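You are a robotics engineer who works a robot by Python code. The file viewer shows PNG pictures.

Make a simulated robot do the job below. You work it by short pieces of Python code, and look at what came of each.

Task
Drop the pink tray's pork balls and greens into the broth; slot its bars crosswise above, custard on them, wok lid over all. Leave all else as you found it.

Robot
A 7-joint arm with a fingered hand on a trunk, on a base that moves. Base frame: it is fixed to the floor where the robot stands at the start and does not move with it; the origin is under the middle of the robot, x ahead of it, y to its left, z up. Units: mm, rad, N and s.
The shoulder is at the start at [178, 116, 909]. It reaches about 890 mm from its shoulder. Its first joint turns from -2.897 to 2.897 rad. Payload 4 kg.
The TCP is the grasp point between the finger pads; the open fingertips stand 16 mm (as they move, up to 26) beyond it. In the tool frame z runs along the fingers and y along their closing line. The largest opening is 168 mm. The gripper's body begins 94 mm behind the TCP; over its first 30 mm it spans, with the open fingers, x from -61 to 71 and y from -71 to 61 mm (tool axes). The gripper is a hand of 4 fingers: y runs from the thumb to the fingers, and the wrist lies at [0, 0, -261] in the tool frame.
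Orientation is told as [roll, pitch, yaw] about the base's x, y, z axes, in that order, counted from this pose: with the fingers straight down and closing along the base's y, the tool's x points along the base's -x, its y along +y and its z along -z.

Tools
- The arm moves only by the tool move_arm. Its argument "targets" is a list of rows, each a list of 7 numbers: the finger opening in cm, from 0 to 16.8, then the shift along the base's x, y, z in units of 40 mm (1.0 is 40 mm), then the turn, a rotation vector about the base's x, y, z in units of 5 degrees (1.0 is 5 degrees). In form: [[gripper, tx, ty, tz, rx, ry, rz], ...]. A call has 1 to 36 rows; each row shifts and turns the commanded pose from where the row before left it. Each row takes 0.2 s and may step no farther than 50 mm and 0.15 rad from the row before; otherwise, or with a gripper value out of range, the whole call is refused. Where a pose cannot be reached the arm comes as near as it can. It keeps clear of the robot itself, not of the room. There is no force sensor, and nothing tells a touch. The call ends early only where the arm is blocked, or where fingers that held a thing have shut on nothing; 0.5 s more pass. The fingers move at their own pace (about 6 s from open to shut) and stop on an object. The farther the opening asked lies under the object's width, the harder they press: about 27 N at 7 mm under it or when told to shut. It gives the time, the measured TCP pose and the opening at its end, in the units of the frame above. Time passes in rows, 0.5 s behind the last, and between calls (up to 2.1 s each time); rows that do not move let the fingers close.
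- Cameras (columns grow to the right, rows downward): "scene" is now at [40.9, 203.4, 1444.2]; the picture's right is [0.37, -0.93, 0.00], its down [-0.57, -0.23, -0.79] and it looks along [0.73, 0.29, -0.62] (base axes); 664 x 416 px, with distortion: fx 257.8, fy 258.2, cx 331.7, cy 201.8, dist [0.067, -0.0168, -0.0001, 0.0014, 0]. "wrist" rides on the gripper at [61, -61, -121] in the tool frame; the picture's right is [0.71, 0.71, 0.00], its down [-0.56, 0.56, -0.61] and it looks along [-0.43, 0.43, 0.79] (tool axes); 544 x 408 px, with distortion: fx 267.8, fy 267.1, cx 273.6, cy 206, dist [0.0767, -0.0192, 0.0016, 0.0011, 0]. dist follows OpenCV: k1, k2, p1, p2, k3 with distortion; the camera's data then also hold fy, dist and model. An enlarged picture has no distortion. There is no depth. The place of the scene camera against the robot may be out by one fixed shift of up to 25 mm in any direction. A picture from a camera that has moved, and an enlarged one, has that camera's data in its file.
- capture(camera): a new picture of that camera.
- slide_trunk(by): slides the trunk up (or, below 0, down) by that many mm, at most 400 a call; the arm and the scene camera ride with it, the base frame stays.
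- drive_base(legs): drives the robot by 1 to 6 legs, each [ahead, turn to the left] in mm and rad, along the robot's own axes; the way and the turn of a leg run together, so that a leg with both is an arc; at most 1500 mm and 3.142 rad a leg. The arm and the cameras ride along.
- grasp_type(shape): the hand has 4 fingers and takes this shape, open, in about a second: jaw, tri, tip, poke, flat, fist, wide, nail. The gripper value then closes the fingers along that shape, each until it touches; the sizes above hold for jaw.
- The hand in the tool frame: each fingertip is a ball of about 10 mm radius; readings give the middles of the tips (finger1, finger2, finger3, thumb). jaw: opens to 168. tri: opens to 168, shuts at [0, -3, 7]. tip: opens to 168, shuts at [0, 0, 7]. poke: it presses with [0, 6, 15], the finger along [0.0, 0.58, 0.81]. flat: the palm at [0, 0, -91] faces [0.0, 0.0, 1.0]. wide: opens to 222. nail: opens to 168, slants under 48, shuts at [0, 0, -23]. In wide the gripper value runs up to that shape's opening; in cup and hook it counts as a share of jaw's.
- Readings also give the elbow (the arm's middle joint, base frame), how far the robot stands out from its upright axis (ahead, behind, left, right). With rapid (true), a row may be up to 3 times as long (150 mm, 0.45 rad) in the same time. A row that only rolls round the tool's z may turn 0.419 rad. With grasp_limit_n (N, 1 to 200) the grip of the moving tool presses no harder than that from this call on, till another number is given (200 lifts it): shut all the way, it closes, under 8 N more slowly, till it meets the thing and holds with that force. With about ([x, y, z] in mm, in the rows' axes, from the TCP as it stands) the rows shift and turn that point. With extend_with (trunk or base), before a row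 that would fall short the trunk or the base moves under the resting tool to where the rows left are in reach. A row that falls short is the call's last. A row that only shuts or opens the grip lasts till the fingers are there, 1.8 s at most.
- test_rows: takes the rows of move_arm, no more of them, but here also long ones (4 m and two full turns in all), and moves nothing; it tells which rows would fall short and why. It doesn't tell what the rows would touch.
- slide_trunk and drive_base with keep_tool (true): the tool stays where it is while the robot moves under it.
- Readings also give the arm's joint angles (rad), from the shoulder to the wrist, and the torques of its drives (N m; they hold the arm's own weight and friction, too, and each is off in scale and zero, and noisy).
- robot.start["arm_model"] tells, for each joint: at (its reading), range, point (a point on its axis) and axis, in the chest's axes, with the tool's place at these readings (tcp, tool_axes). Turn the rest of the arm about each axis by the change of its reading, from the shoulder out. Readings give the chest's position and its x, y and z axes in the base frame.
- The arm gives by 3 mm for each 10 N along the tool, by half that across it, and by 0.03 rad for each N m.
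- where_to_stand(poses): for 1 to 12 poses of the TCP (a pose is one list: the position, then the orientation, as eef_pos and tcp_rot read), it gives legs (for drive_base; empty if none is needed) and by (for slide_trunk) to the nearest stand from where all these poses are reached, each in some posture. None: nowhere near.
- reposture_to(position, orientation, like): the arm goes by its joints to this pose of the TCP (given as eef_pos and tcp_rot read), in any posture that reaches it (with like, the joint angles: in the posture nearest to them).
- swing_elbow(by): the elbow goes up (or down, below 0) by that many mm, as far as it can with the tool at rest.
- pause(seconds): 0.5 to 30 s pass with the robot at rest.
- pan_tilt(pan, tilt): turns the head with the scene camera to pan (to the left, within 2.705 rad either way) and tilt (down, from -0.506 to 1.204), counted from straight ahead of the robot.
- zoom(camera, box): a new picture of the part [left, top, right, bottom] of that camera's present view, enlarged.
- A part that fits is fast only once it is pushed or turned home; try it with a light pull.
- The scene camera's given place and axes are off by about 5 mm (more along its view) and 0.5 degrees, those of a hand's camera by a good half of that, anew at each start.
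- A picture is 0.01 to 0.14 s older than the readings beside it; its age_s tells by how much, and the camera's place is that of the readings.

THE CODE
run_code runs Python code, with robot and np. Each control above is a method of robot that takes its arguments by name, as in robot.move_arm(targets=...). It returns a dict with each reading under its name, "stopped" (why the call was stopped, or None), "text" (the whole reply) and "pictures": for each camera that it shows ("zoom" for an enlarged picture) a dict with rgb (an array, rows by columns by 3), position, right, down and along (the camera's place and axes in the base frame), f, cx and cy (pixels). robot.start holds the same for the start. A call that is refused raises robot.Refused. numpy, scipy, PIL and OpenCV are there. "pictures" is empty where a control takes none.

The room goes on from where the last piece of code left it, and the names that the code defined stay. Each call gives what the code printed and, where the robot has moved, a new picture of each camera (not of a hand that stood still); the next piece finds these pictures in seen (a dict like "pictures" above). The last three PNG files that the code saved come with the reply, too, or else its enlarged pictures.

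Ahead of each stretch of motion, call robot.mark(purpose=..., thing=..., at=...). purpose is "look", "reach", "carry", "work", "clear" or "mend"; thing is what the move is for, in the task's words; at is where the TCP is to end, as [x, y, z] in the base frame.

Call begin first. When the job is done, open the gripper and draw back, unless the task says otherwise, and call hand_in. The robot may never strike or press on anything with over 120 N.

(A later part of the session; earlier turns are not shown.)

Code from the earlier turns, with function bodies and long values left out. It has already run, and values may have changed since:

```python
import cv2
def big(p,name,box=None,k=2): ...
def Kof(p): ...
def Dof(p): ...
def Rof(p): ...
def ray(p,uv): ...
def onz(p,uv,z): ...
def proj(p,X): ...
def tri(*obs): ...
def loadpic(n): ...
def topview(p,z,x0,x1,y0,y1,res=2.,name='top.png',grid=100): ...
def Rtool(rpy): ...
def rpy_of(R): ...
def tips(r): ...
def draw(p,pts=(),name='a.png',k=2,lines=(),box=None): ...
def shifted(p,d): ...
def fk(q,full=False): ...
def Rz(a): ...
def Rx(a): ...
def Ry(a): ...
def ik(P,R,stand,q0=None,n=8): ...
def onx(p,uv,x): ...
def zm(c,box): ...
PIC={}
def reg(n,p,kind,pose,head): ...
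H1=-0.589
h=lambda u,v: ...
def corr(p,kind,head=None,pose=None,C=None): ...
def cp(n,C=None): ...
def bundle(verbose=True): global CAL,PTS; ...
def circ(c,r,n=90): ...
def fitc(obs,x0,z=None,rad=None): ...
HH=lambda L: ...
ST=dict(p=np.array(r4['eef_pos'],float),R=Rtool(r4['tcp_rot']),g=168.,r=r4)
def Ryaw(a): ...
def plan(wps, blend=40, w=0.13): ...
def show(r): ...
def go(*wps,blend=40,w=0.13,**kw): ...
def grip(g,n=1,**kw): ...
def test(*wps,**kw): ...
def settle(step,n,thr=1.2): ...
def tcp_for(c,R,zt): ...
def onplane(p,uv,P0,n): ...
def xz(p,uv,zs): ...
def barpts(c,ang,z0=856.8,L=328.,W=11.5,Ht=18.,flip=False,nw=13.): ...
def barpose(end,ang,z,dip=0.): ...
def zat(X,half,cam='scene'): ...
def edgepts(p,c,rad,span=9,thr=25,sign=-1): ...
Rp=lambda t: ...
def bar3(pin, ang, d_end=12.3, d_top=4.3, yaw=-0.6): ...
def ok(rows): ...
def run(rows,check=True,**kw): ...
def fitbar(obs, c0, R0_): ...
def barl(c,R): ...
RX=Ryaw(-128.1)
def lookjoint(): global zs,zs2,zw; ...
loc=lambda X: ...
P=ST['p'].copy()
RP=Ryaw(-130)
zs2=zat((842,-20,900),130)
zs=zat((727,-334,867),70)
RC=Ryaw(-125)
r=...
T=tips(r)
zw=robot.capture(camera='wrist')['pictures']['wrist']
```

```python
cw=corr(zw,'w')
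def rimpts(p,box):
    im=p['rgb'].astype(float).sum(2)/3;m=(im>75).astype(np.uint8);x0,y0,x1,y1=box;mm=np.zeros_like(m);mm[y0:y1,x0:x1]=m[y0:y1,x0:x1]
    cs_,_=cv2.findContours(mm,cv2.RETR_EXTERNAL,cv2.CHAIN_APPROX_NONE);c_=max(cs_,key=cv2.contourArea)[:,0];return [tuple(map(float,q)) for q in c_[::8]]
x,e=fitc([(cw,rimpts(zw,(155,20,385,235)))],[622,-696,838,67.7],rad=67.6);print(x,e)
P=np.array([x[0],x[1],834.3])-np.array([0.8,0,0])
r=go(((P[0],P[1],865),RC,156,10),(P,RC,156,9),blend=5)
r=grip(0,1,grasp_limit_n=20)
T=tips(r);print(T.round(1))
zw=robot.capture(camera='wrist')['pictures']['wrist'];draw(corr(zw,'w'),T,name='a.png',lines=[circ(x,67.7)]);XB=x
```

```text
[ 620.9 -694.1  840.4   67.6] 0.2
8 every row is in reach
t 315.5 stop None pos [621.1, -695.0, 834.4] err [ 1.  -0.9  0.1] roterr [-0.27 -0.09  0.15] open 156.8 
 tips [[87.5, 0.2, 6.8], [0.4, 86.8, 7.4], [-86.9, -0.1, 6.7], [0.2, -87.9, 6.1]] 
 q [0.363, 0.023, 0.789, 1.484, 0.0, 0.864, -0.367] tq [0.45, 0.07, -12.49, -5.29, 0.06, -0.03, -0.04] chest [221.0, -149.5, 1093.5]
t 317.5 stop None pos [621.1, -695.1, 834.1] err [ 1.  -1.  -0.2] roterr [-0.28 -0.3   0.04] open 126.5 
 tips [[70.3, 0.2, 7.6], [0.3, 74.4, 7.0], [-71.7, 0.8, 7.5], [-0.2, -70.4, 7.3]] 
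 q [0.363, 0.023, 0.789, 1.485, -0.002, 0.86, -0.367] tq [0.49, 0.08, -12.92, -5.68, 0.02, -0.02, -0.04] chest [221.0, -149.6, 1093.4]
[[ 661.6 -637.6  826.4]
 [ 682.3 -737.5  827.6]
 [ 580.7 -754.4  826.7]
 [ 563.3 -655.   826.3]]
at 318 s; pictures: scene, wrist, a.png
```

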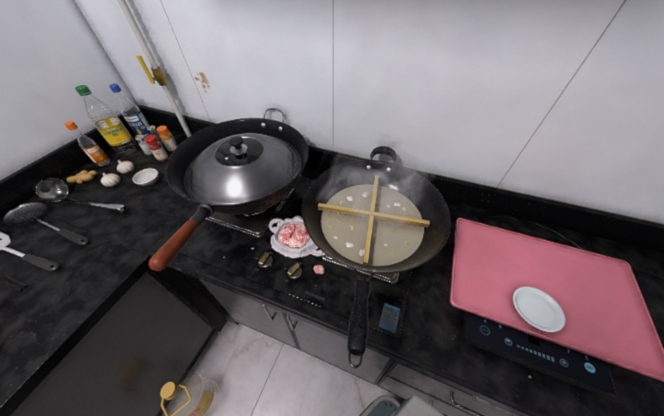

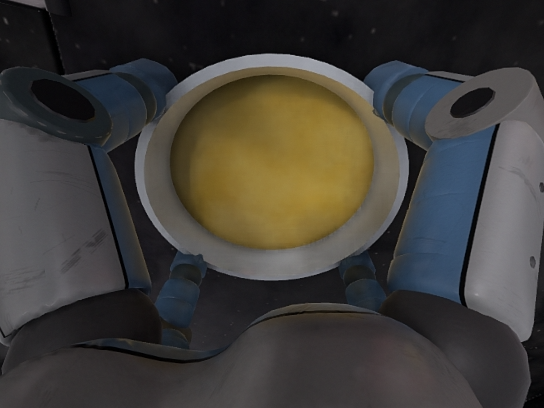

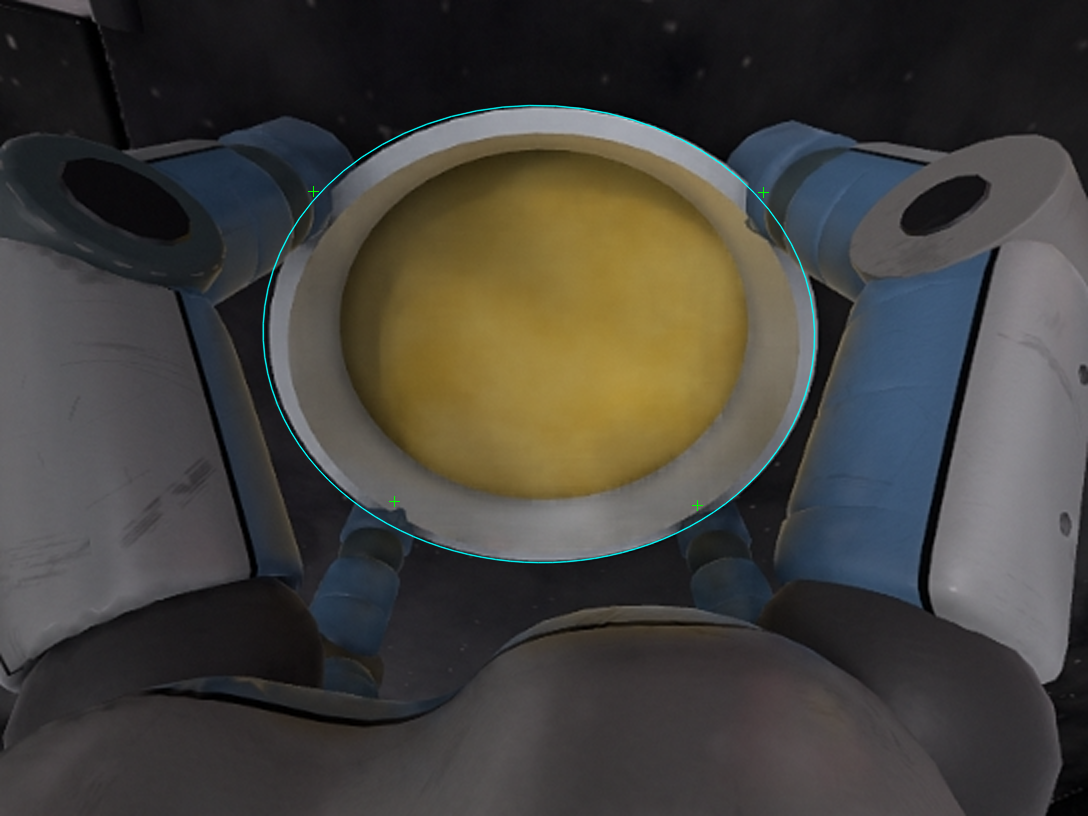

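```python
robot.mark(purpose='carry',thing='custard, onto the crossed bars',at=[841.5,99,950.5])
P=ST['p'].copy()
r=go(((P[0],P[1],855),RC,0,8),((P[0]+3,P[1]+8,950),RC,0,16),((770,-160,1018),RC,0,24),((841.5,99,1020),RC,0,22),((841.5,99,960),RC,0,12),blend=45)
T=tips(r);print(T.round(1))
zw=robot.capture(camera='wrist')['pictures']['wrist'];draw(corr(zw,'w'),T,name='a.png',lines=[circ([843,98,r['eef_pos'][2]+5],67.6)])
zs=zat((842,97,920),90);draw(corr(zs,'s',pose='s5'),T,name='b.png',lines=[circ([843,98,r['eef_pos'][2]+5],67.6)])
```

```text
36 every row is in reach
t 325.3 stop None pos [790.9, -86.8, 1017.5] err [ 0.8  0.3 -1.1] roterr [-0.31 -0.14 -0.02] open 126.6 
 tips [[70.3, 0.2, 7.6], [0.3, 74.4, 7.0], [-71.7, 0.8, 7.5], [-0.2, -70.4, 7.3]] 
 q [-0.632, -0.209, 0.185, 1.742, 0.017, 1.213, 0.846] tq [0.9, 0.2, -9.2, -7.03, -0.05, -0.08, 0.0] chest [221.3, -149.3, 1093.5]
14 every row is in reach
t 328.6 stop None pos [842.5, 98.9, 959.9] err [ 1.  -0.1 -0.1] roterr [-0.26 -0.17  0.1 ] open 126.0 
 tips [[70.3, 0.2, 7.6], [0.3, 74.4, 7.0], [-71.7, 0.8, 7.5], [-0.2, -70.4, 7.3]] 
 q [-0.894, -0.209, 0.665, 1.229, 0.017, 1.246, 1.107] tq [0.53, 0.28, -13.36, -7.68, 0.0, 0.15, -0.04] chest [221.4, -149.1, 1093.5]
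[[882.9 156.4 952.2]
 [903.7  56.5 953.3]
 [802.2  39.6 952.5]
 [784.7 139.  952.2]]
at 329 s; pictures: scene, wrist, a.png, b.png
```

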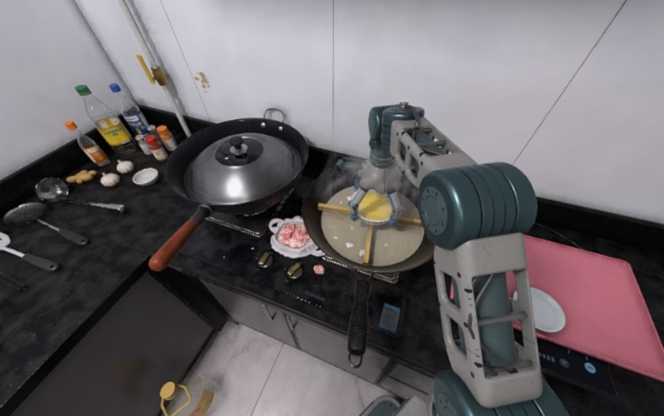

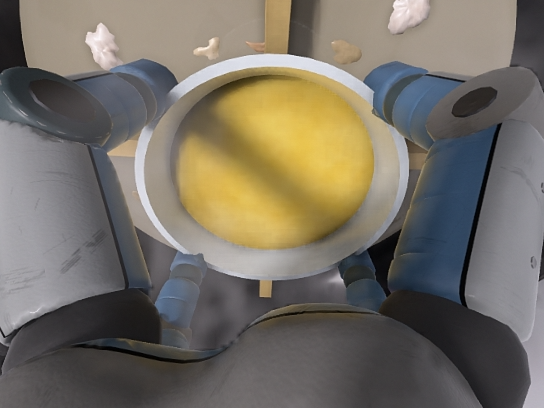

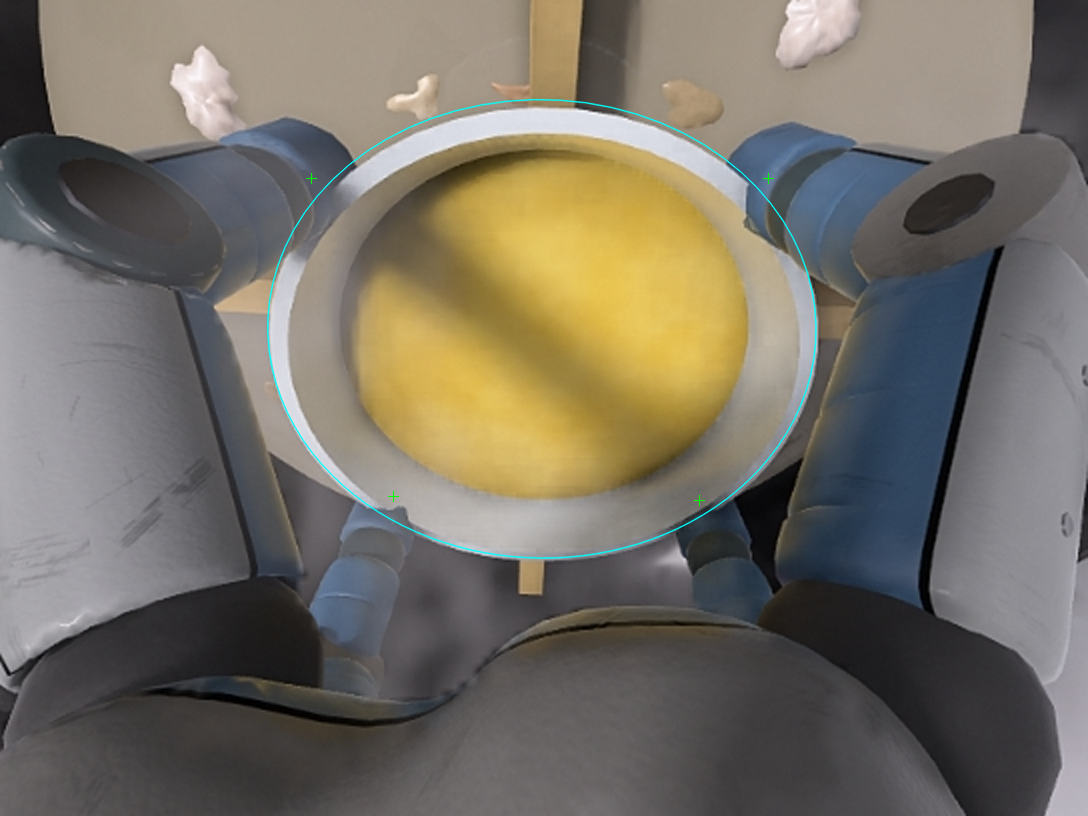

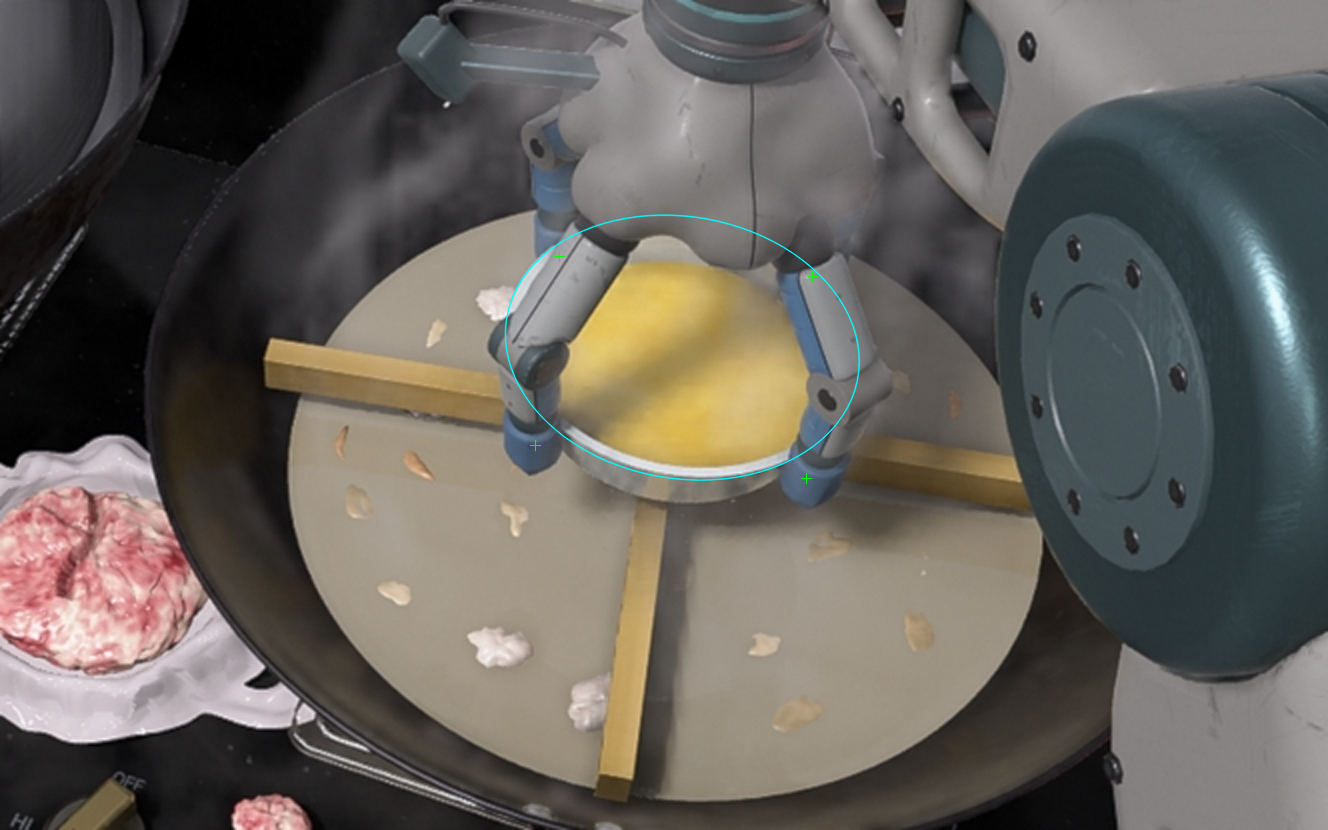

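```python
r=go(((841.3,99.6,948),RC,0,3.5))
T=tips(r)
zs=zat((842,97,920),90);draw(corr(zs,'s',pose='s5'),T,name='b.png')
zl=zat((880,549,1000),85);big(zl,'a.png');reg('T0',zl,'s','s5',H1)
```

```text
6 every row is in reach
t 330.3 stop None pos [843.9, 98.7, 953.2] err [ 2.6 -0.9  5.2] roterr [ 0.06 -0.81 -0.14] open 125.8 
 tips [[70.3, 0.2, 7.6], [0.3, 74.4, 7.0], [-71.7, 0.8, 7.5], [-0.2, -70.4, 7.3]] 
 q [-0.892, -0.213, 0.668, 1.251, 0.016, 1.211, 1.114] tq [-1.36, -0.38, -9.85, -5.15, -0.19, -0.15, -0.05] chest [219.8, -149.4, 1092.5]
at 330 s; pictures: scene, wrist, b.png, a.png
```

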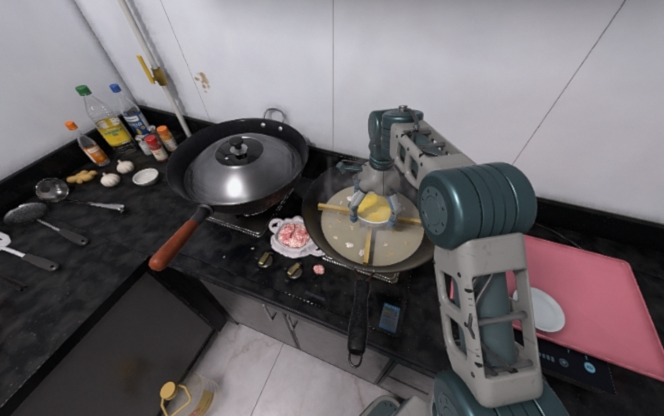

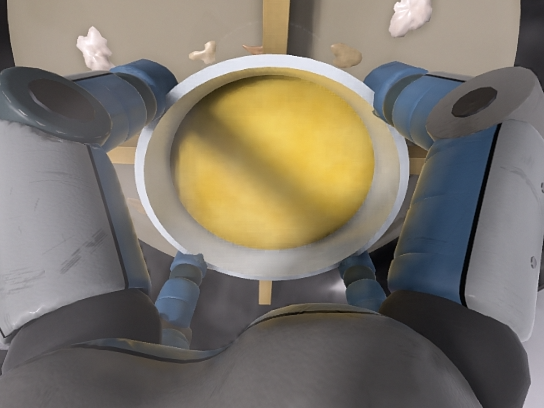

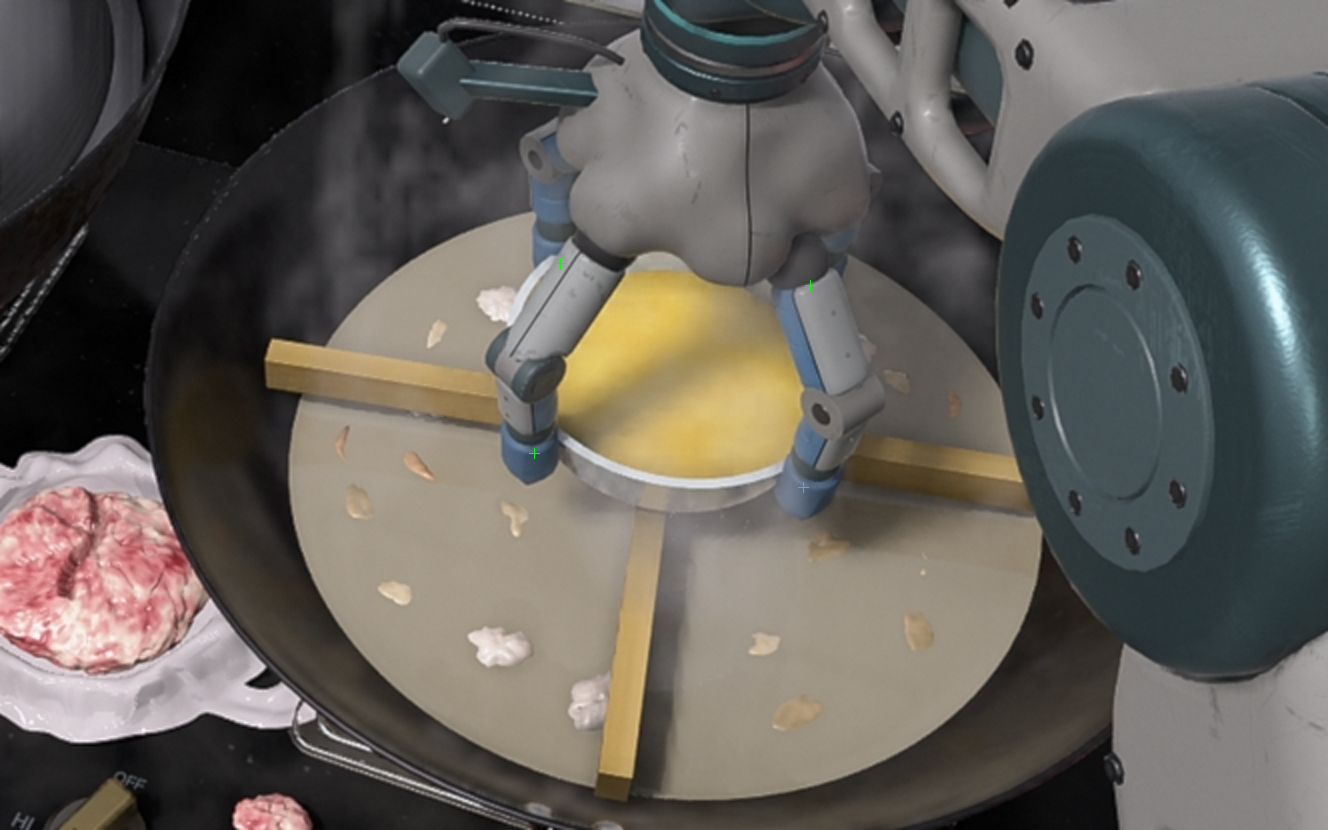

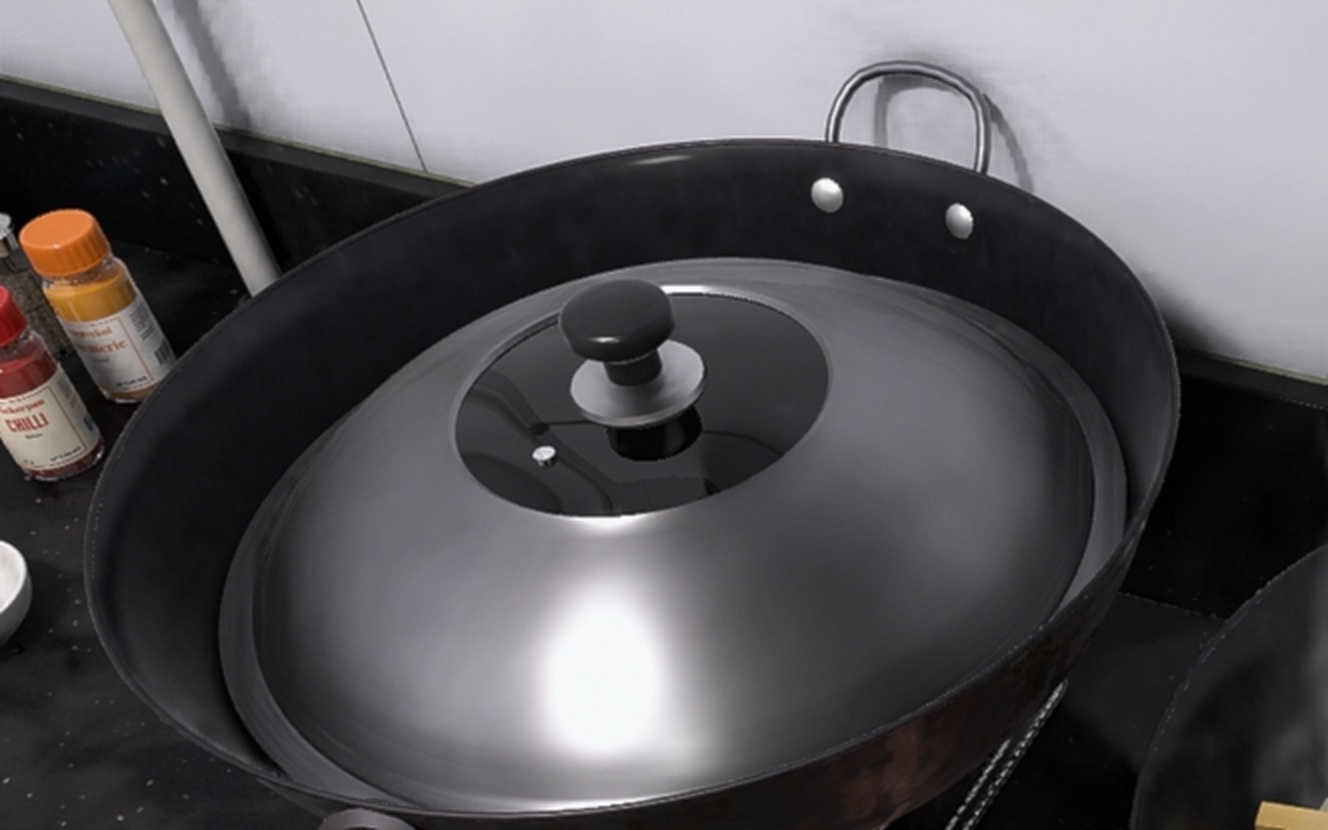

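```python
for n in('Za','Zl','A6','L1','T0'): print(n,PIC[n]['kind'],PIC[n]['pose'],np.round(cp(n)['position']))
big(PIC['Zl']['p'],'a.png');big(PIC['A6']['p'],'b.png');big(PIC['Za']['p'],'c.png')
```

```text
Za s s0 [  33.  198. 1432.]
Zl s s3 [  49.  170. 1503.]
A6 s s4 [ 344.  -14. 1520.]
L1 s s5 [ 346.   48. 1520.]
T0 s s5 [ 345.   48. 1520.]
at 330 s; pictures: a.png, b.png, c.png
```

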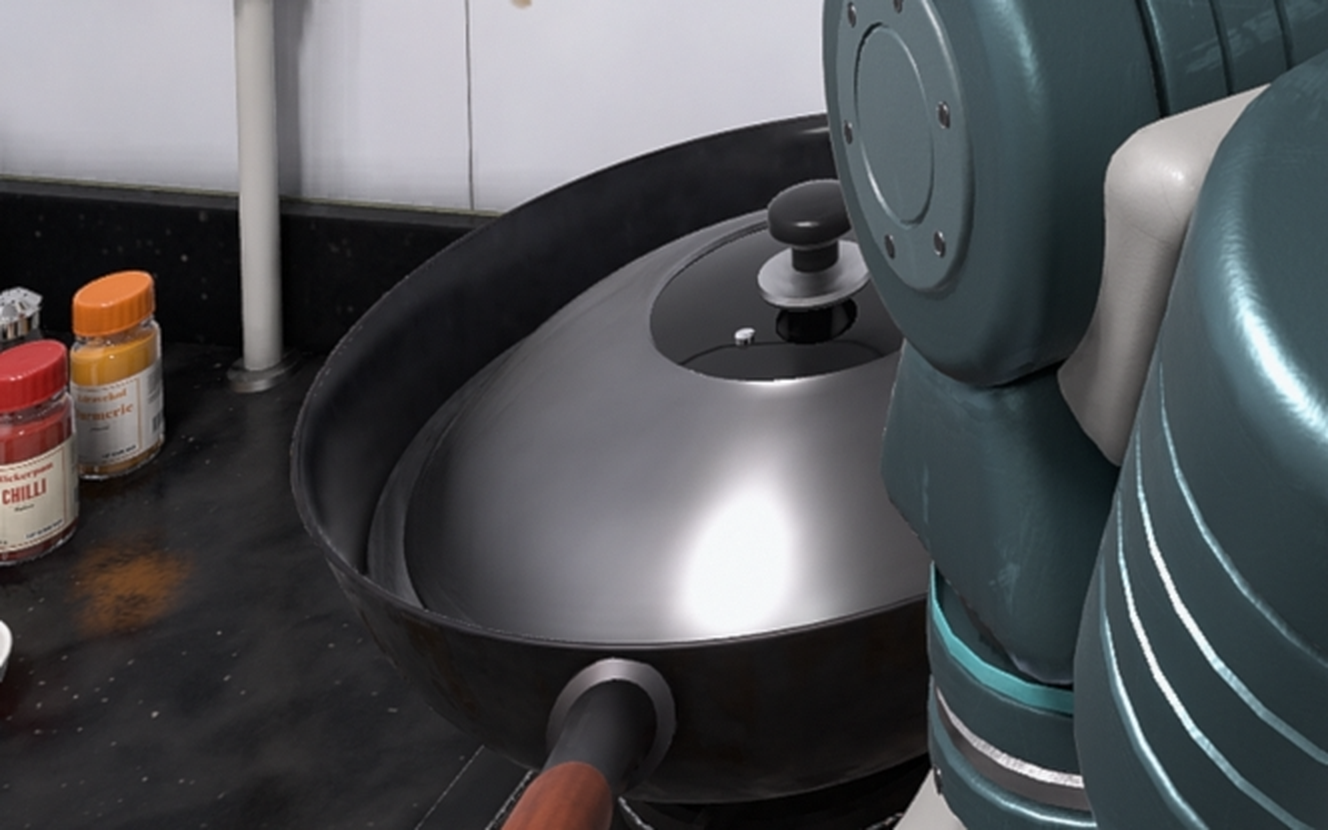

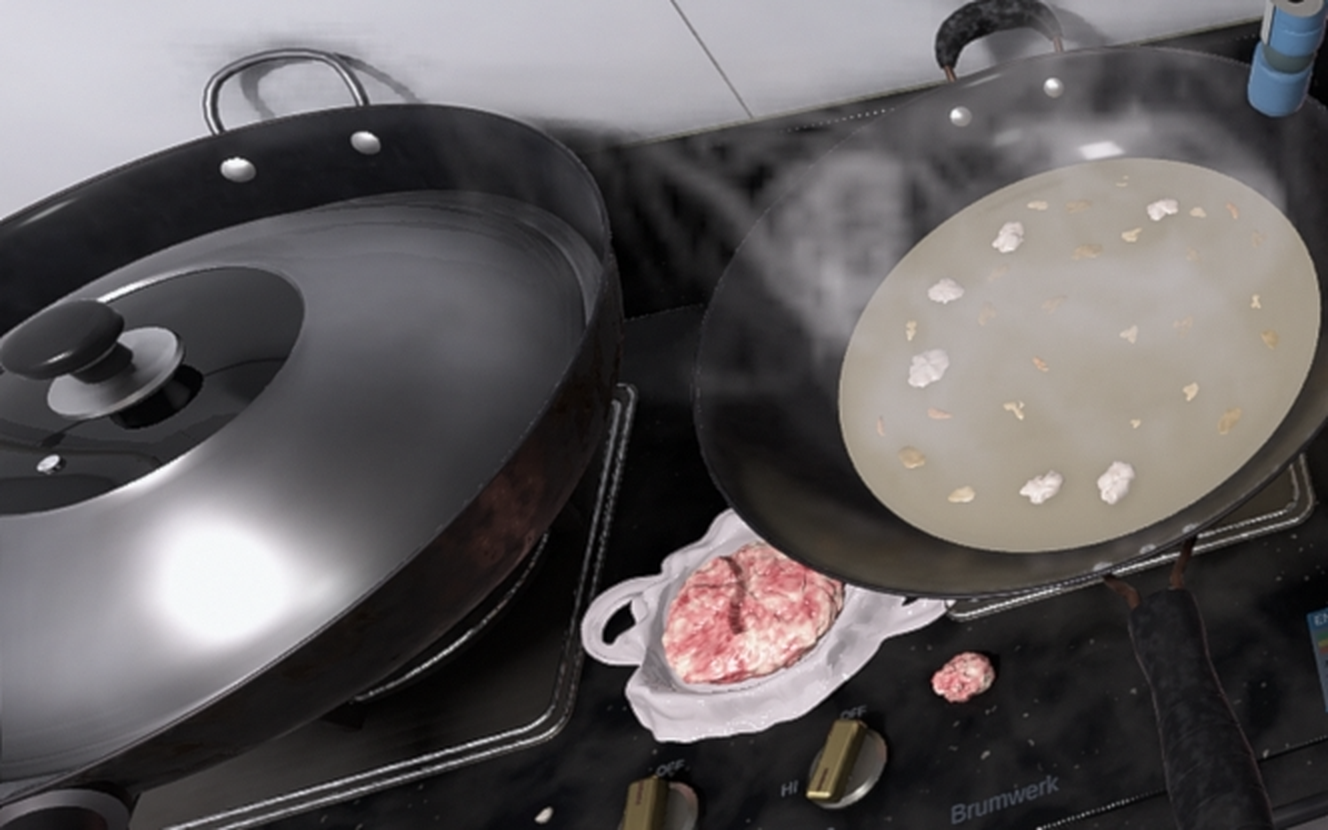

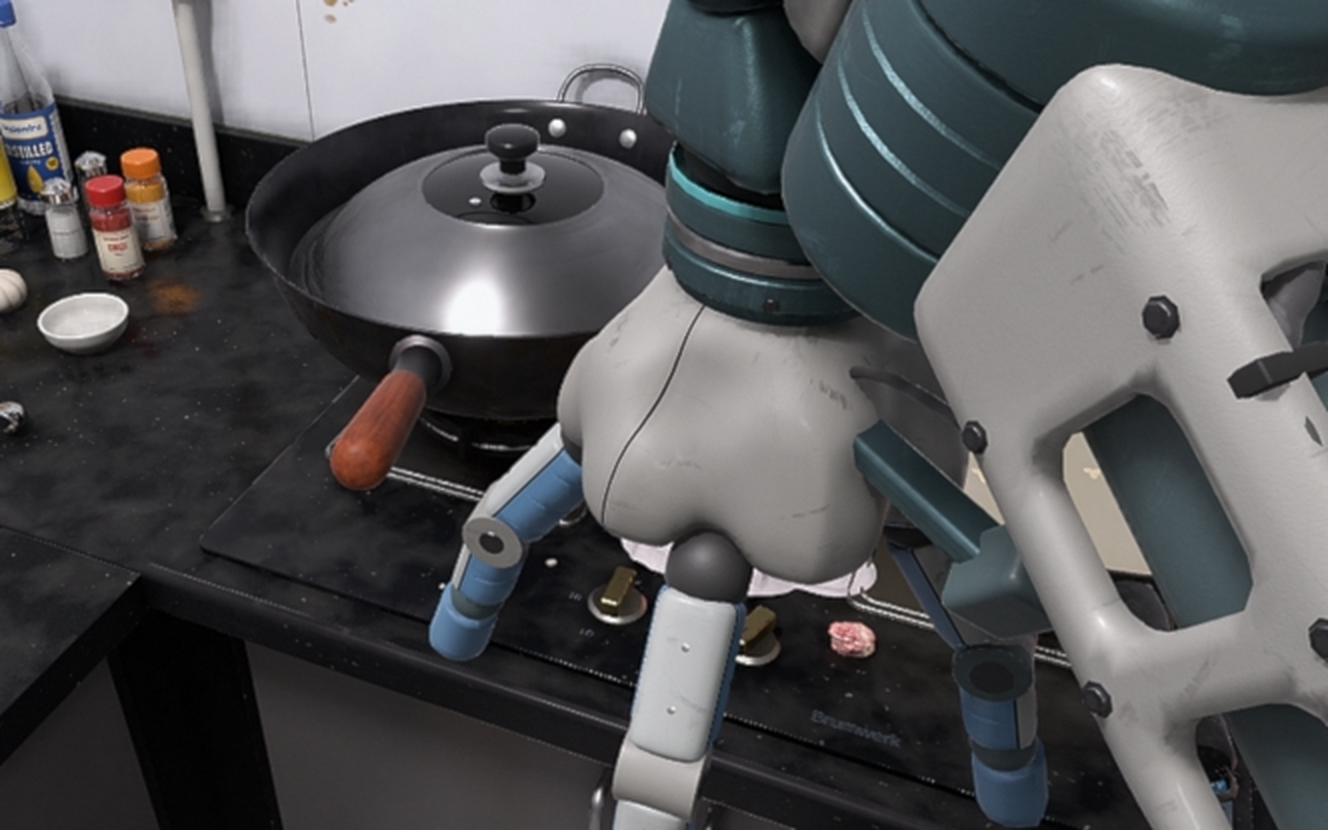

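```python
T0c,Zl,Za,A6=cp('T0'),cp('Zl'),cp('Za'),cp('A6')
disc=fitc([(T0c,HH([(570,390),(585,417),(630,428),(680,412),(705,378),(695,350)])),(Zl,HH([(757,281),(772,302),(810,308),(850,297)])),(Za,HH([(481,178),(513,194),(545,176)])),(A6,HH([(47,400),(90,420),(160,385),(184,348)]))],[880,549,1015,28]);print('disc',disc)
win=fitc([(T0c,HH([(455,440),(480,485),(540,512),(610,516),(700,500),(790,450),(830,385),(810,330),(750,300),(480,375)])),(Zl,HH([(650,325),(680,367),(770,381),(860,368),(690,265)])),(Za,HH([(422,188),(450,216),(510,225),(575,215),(604,186)])),(A6,HH([(303,305),(250,266),(270,385),(170,460),(50,510)]))],[880,549,1005,75]);print('win',win)
lrim=fitc([(T0c,HH([(219,630),(228,690),(262,750),(245,550),(1127,490),(1110,410),(1050,340),(950,290),(850,266)])),(Zl,HH([(367,555),(378,495),(410,440)])),(Za,HH([(289,272),(305,240)])),(A6,HH([(440,191),(520,200),(580,235)]))],[880,549,950,190]);print('lid rim',lrim)
wr=fitc([(T0c,HH([(85,570),(130,690),(250,775),(500,822),(800,765),(1050,620),(1178,400),(1100,235),(800,138),(500,178),(250,298),(120,440)])),(Zl,HH([(291,470),(340,570),(500,637),(700,643),(900,605),(400,280),(600,168),(800,114)])),(Za,HH([(246,220),(300,298),(450,338),(550,337),(350,127),(530,98)]))],[880,549,990,215]);print('wok rim',wr)
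print('knob',tri((T0c,h(617,320)),(Za,h(512,142)),(A6,h(61,339)),(Zl,h(813,213))))
k=tri((T0c,h(617,320)),(Za,h(512,142)),(A6,h(61,339)))[0]
for c,a,b in[(T0c,(559,326),(675,315)),(Za,(485,142),(540,142)),(T0c,(605,373),(662,368)),(Zl,(791,260),(839,258))]:
    print(np.linalg.norm(ray(c,h(*a))[1]-ray(c,h(*b))[1])*np.linalg.norm(k-c['position']))
ps=robot.capture(camera='scene')['pictures']['scene'];cs=corr(ps,'s',pose='s5')
print('left handle end',tri((cs,(158,262)),(Za,h(360,460))))
draw(T0c,[k],name='a.png',lines=[circ(x[0],x[0][3]) for x in(disc,win,lrim,wr)])
```

```text
disc (array([ 876.7,  547.4, 1017.1,   27.1]), 1.4)
win (array([ 877.5,  547.2, 1010.7,   74. ]), 0.85)
lid rim (array([877.6, 546.6, 947.2, 189.2]), 2.31)
wok rim (array([878.9, 548.2, 998.6, 217. ]), 2.13)
knob (array([ 877.766,  548.345, 1047.632]), array([0.468, 1.012, 0.544, 0.175]))
43.435381494579744
43.782881946186336
21.496580151519346
21.839282242950244
left handle end (array([ 478.452,  473.854, 1035.517]), array([1.298, 1.298]))
at 330 s; pictures: a.png
```

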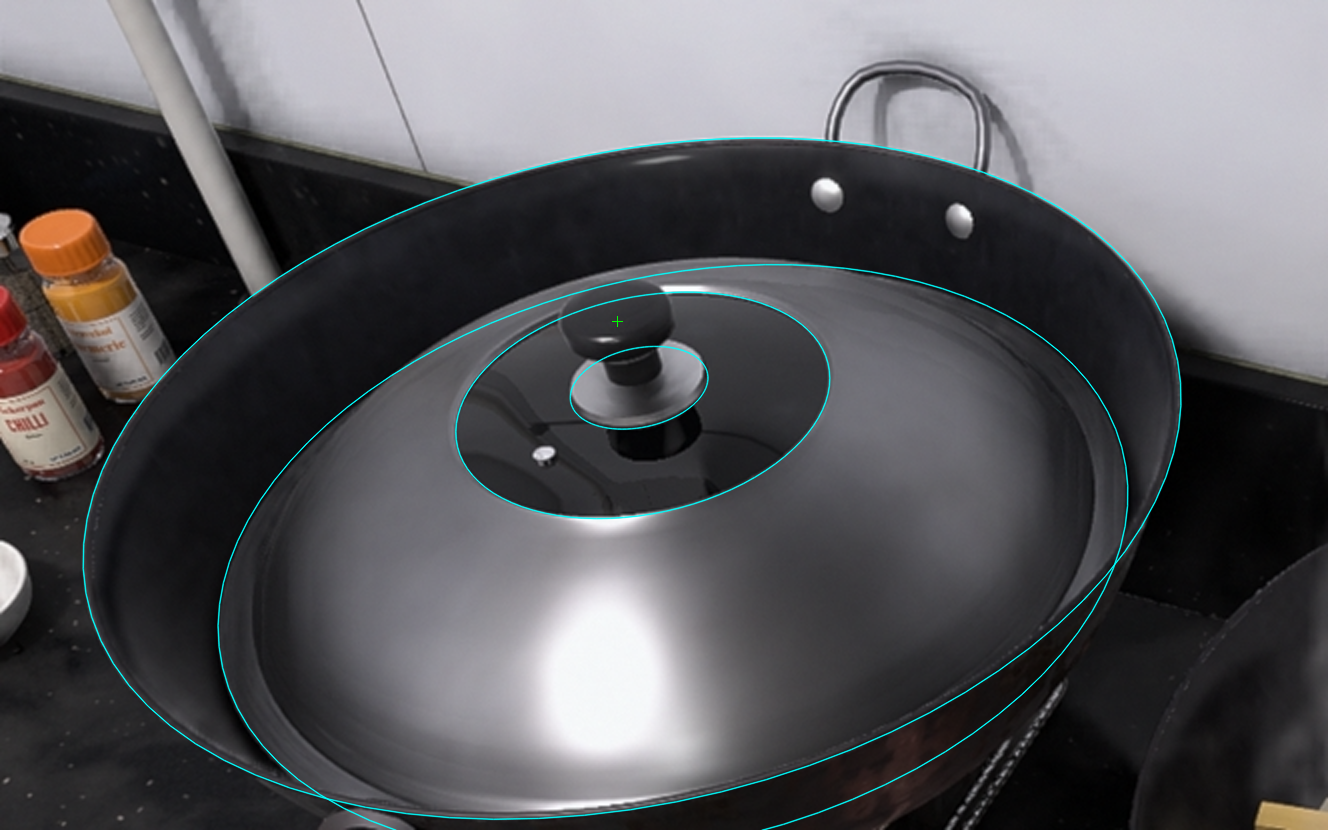

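```python
def reach(z,lean):
    lo,hi=450,800
    for _ in range(9):
        m=(lo+hi)/2;e,q=ik((60+m,0,z),Ry(-lean)@Ryaw(-125),(0,0,0,1093),q0=[0,-.15,.7,.8,0,1.6,.3],n=1)
        if e<0.6: lo=m;qq=q
        else: hi=m
    return round(lo),qq.round(2)
for z in(1049,1100,1125):
    for lean in(0,6): print(z,lean,reach(z,lean))
q=np.array(r['joint angles']);J=fk(q,True)[2]@Rz(np.degrees(-0.589)).T+np.array(r['chest position']);print(J.round(0))
S=J[2]
draw(cs,J,name='a.png',lines=[circ((S[0],S[1],1094),75),circ((S[0],S[1],1030),60),circ((222.9,-150.8,200),275),np.array([[540,-300,0],[540,700,0]]),np.array([[540,-300,100],[540,700,100]]),np.array([[540,-300,750],[540,700,750]])])
zb=zm('scene',[170,240,450,416]);big(zb,'b.png');reg('T1',zb,'s','s5',H1)
big(PIC['S0']['p'],'c.png')
```

```text
1049 0 (676, array([ 0.  , -0.  ,  1.03,  0.26, -0.  ,  1.85,  0.61]))
1049 6 (704, array([-0.  , -0.  ,  1.03,  0.26, -0.  ,  1.74,  0.61]))
1100 0 (651, array([ 0.  , -0.  ,  0.93,  0.26, -0.  ,  1.95,  0.61]))
1100 6 (679, array([-0.  , -0.  ,  0.93,  0.26, -0.  ,  1.84,  0.61]))
1125 0 (636, array([ 0.  , -0.  ,  0.88,  0.26, -0.  ,  2.  ,  0.61]))
1125 6 (665, array([-0.  , -0.  ,  0.88,  0.26, -0.  ,  1.89,  0.61]))
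[[ 270. -183.  933.]
 [ 428. -133. 1013.]
 [ 428. -133. 1093.]
 [ 594.  -39. 1276.]
 [ 777.   65. 1238.]
 [ 839.   99. 1212.]
 [ 840.   99. 1142.]]
at 330 s; pictures: a.png, b.png, c.png
```

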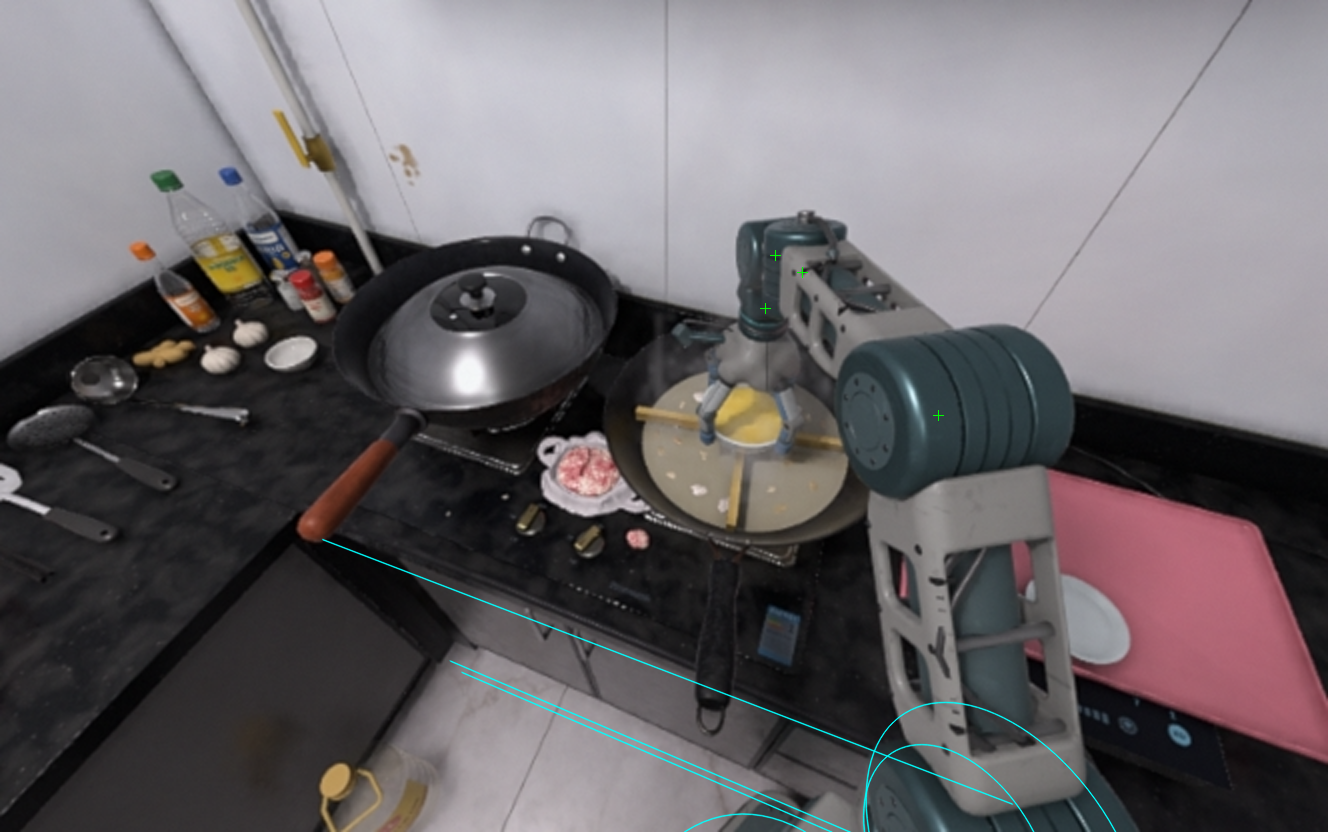

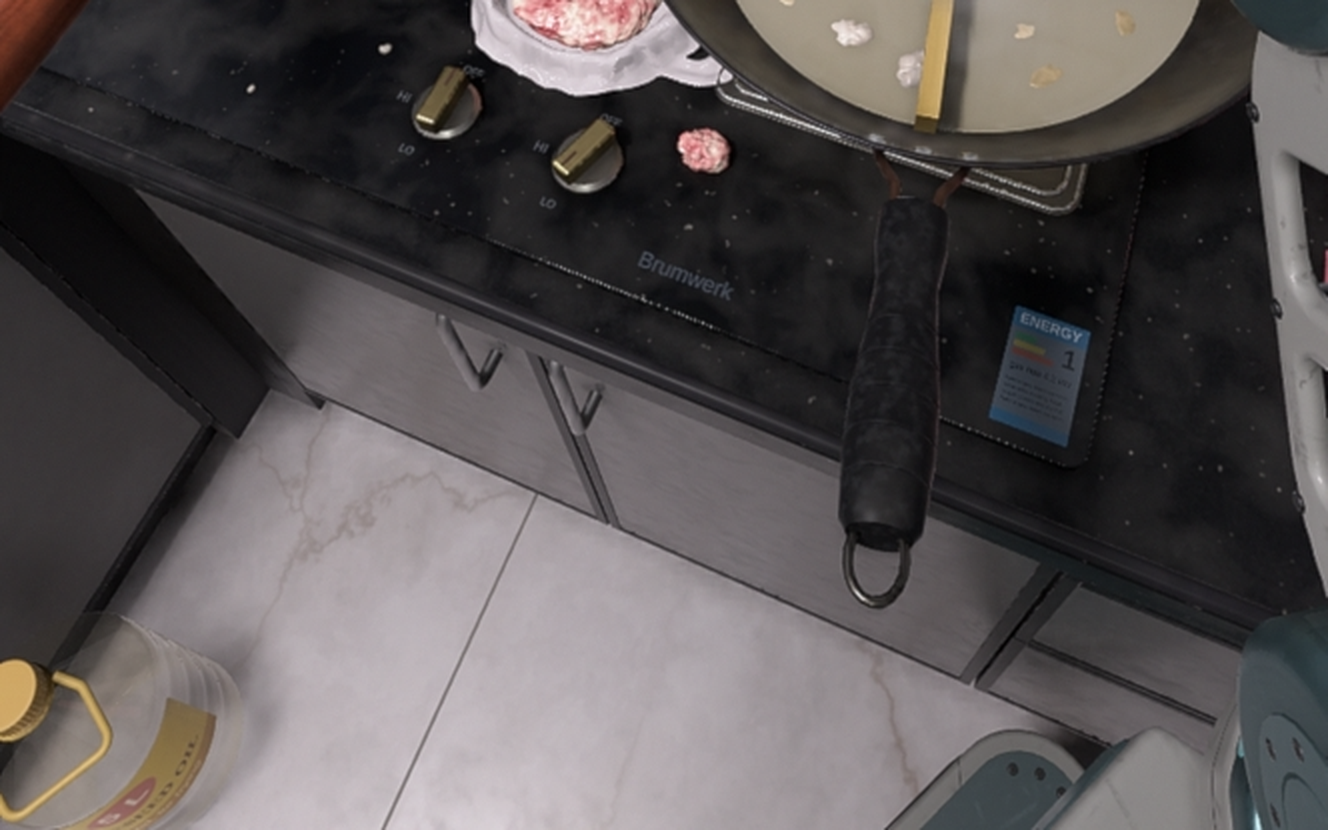

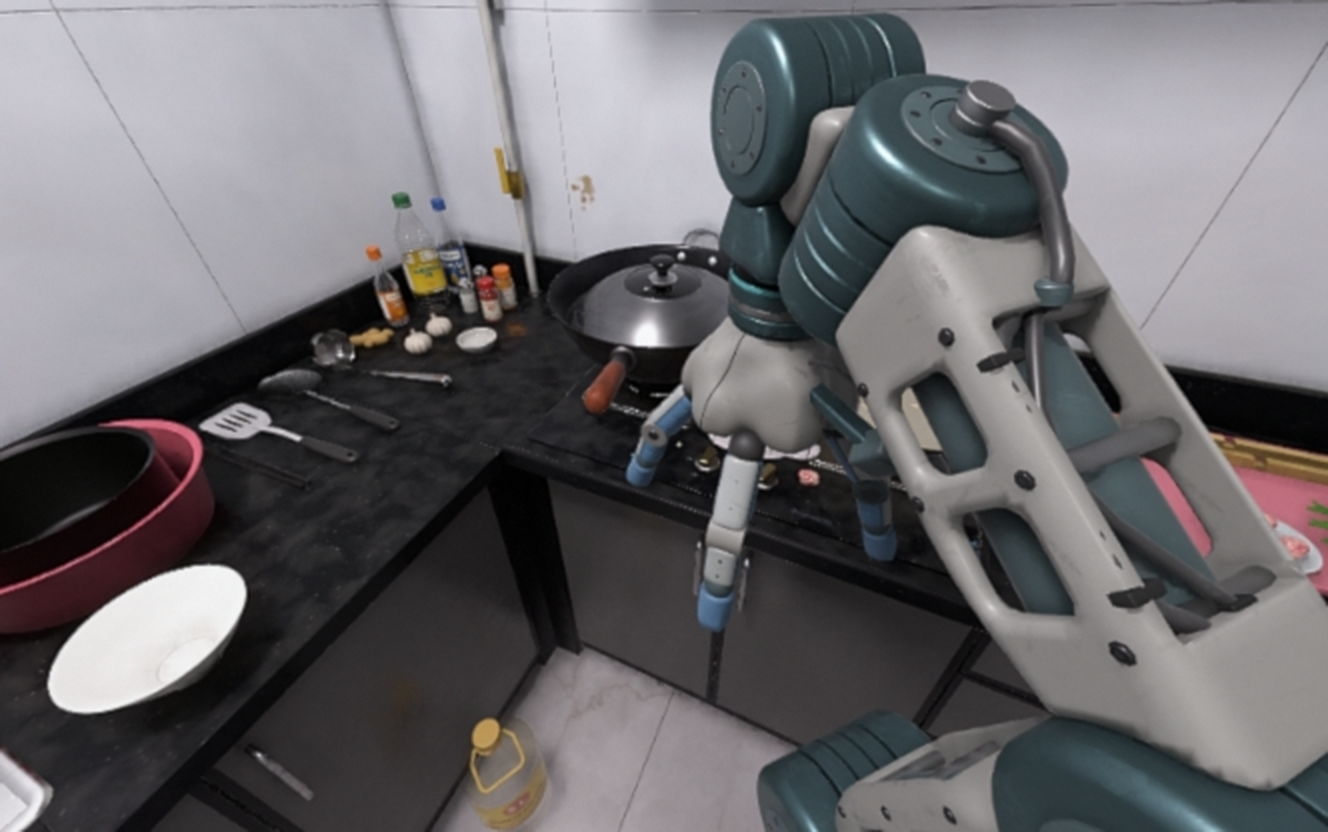

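```python
T1c,S0=cp('T1'),cp('S0')
print('door corners',tri((T1c,h(612,525)),(S0,h(711,703))),tri((T1c,h(325,403)),(S0,h(582,643))))
robot.mark(purpose='clear',thing='custard',at=[826,110,1098])
r=run([[0,0,0,3.3/40,0,0,0],[15.6,0,0,0,0,0,0]])
r=go(((841.5,99.3,990),RC,156,12),((826,110,1098),RC,84,16),blend=20,grasp_limit_n=200)
zs=zat((842,97,920),90);big(zs,'b.png');reg('T2',zs,'s','s5',H1)
zw=robot.capture(camera='wrist')['pictures']['wrist'];draw(corr(zw,'w'),name='a.png',lines=[circ([843,98,956.5],67.6),circ((842.7,97.5,887.5),154.6)])
```

```text
door corners (array([583.187, 309.02 ,  90.904]), array([0.567, 0.567])) (array([592.373, 662.366,  85.602]), array([7.455, 7.455]))
2 every row is in reach
t 331.7 stop None pos [842.0, 99.2, 951.9] err [ 0.7 -0.4  0.6] roterr [-0.3  -0.14  0.21] open 158.0 
 tips [[87.9, 0.3, 7.6], [0.5, 88.2, 7.5], [-89.2, -0.3, 7.4], [0.9, -88.3, 6.9]] 
 q [-0.895, -0.211, 0.679, 1.236, 0.017, 1.227, 1.108] tq [0.41, 0.14, -12.24, -6.73, 0.03, 0.06, -0.05] chest [220.8, -148.9, 1092.1]
12 every row is in reach
t 334.6 stop None pos [826.5, 110.8, 1099.0] err [0.5 0.8 1. ] roterr [-0.3  -0.14  0.21] open 84.0 
 tips [[51.2, 0.1, 6.4], [0.6, 50.6, 6.7], [-51.2, 0.2, 6.6], [-0.4, -52.1, 6.7]] 
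 q [-1.079, 0.009, 0.632, 0.798, -0.04, 1.712, 1.129] tq [1.0, -0.22, -11.51, -6.39, 0.12, 0.14, -0.06] chest [220.7, -148.8, 1091.7]
at 335 s; pictures: scene, wrist, b.png, a.png
```

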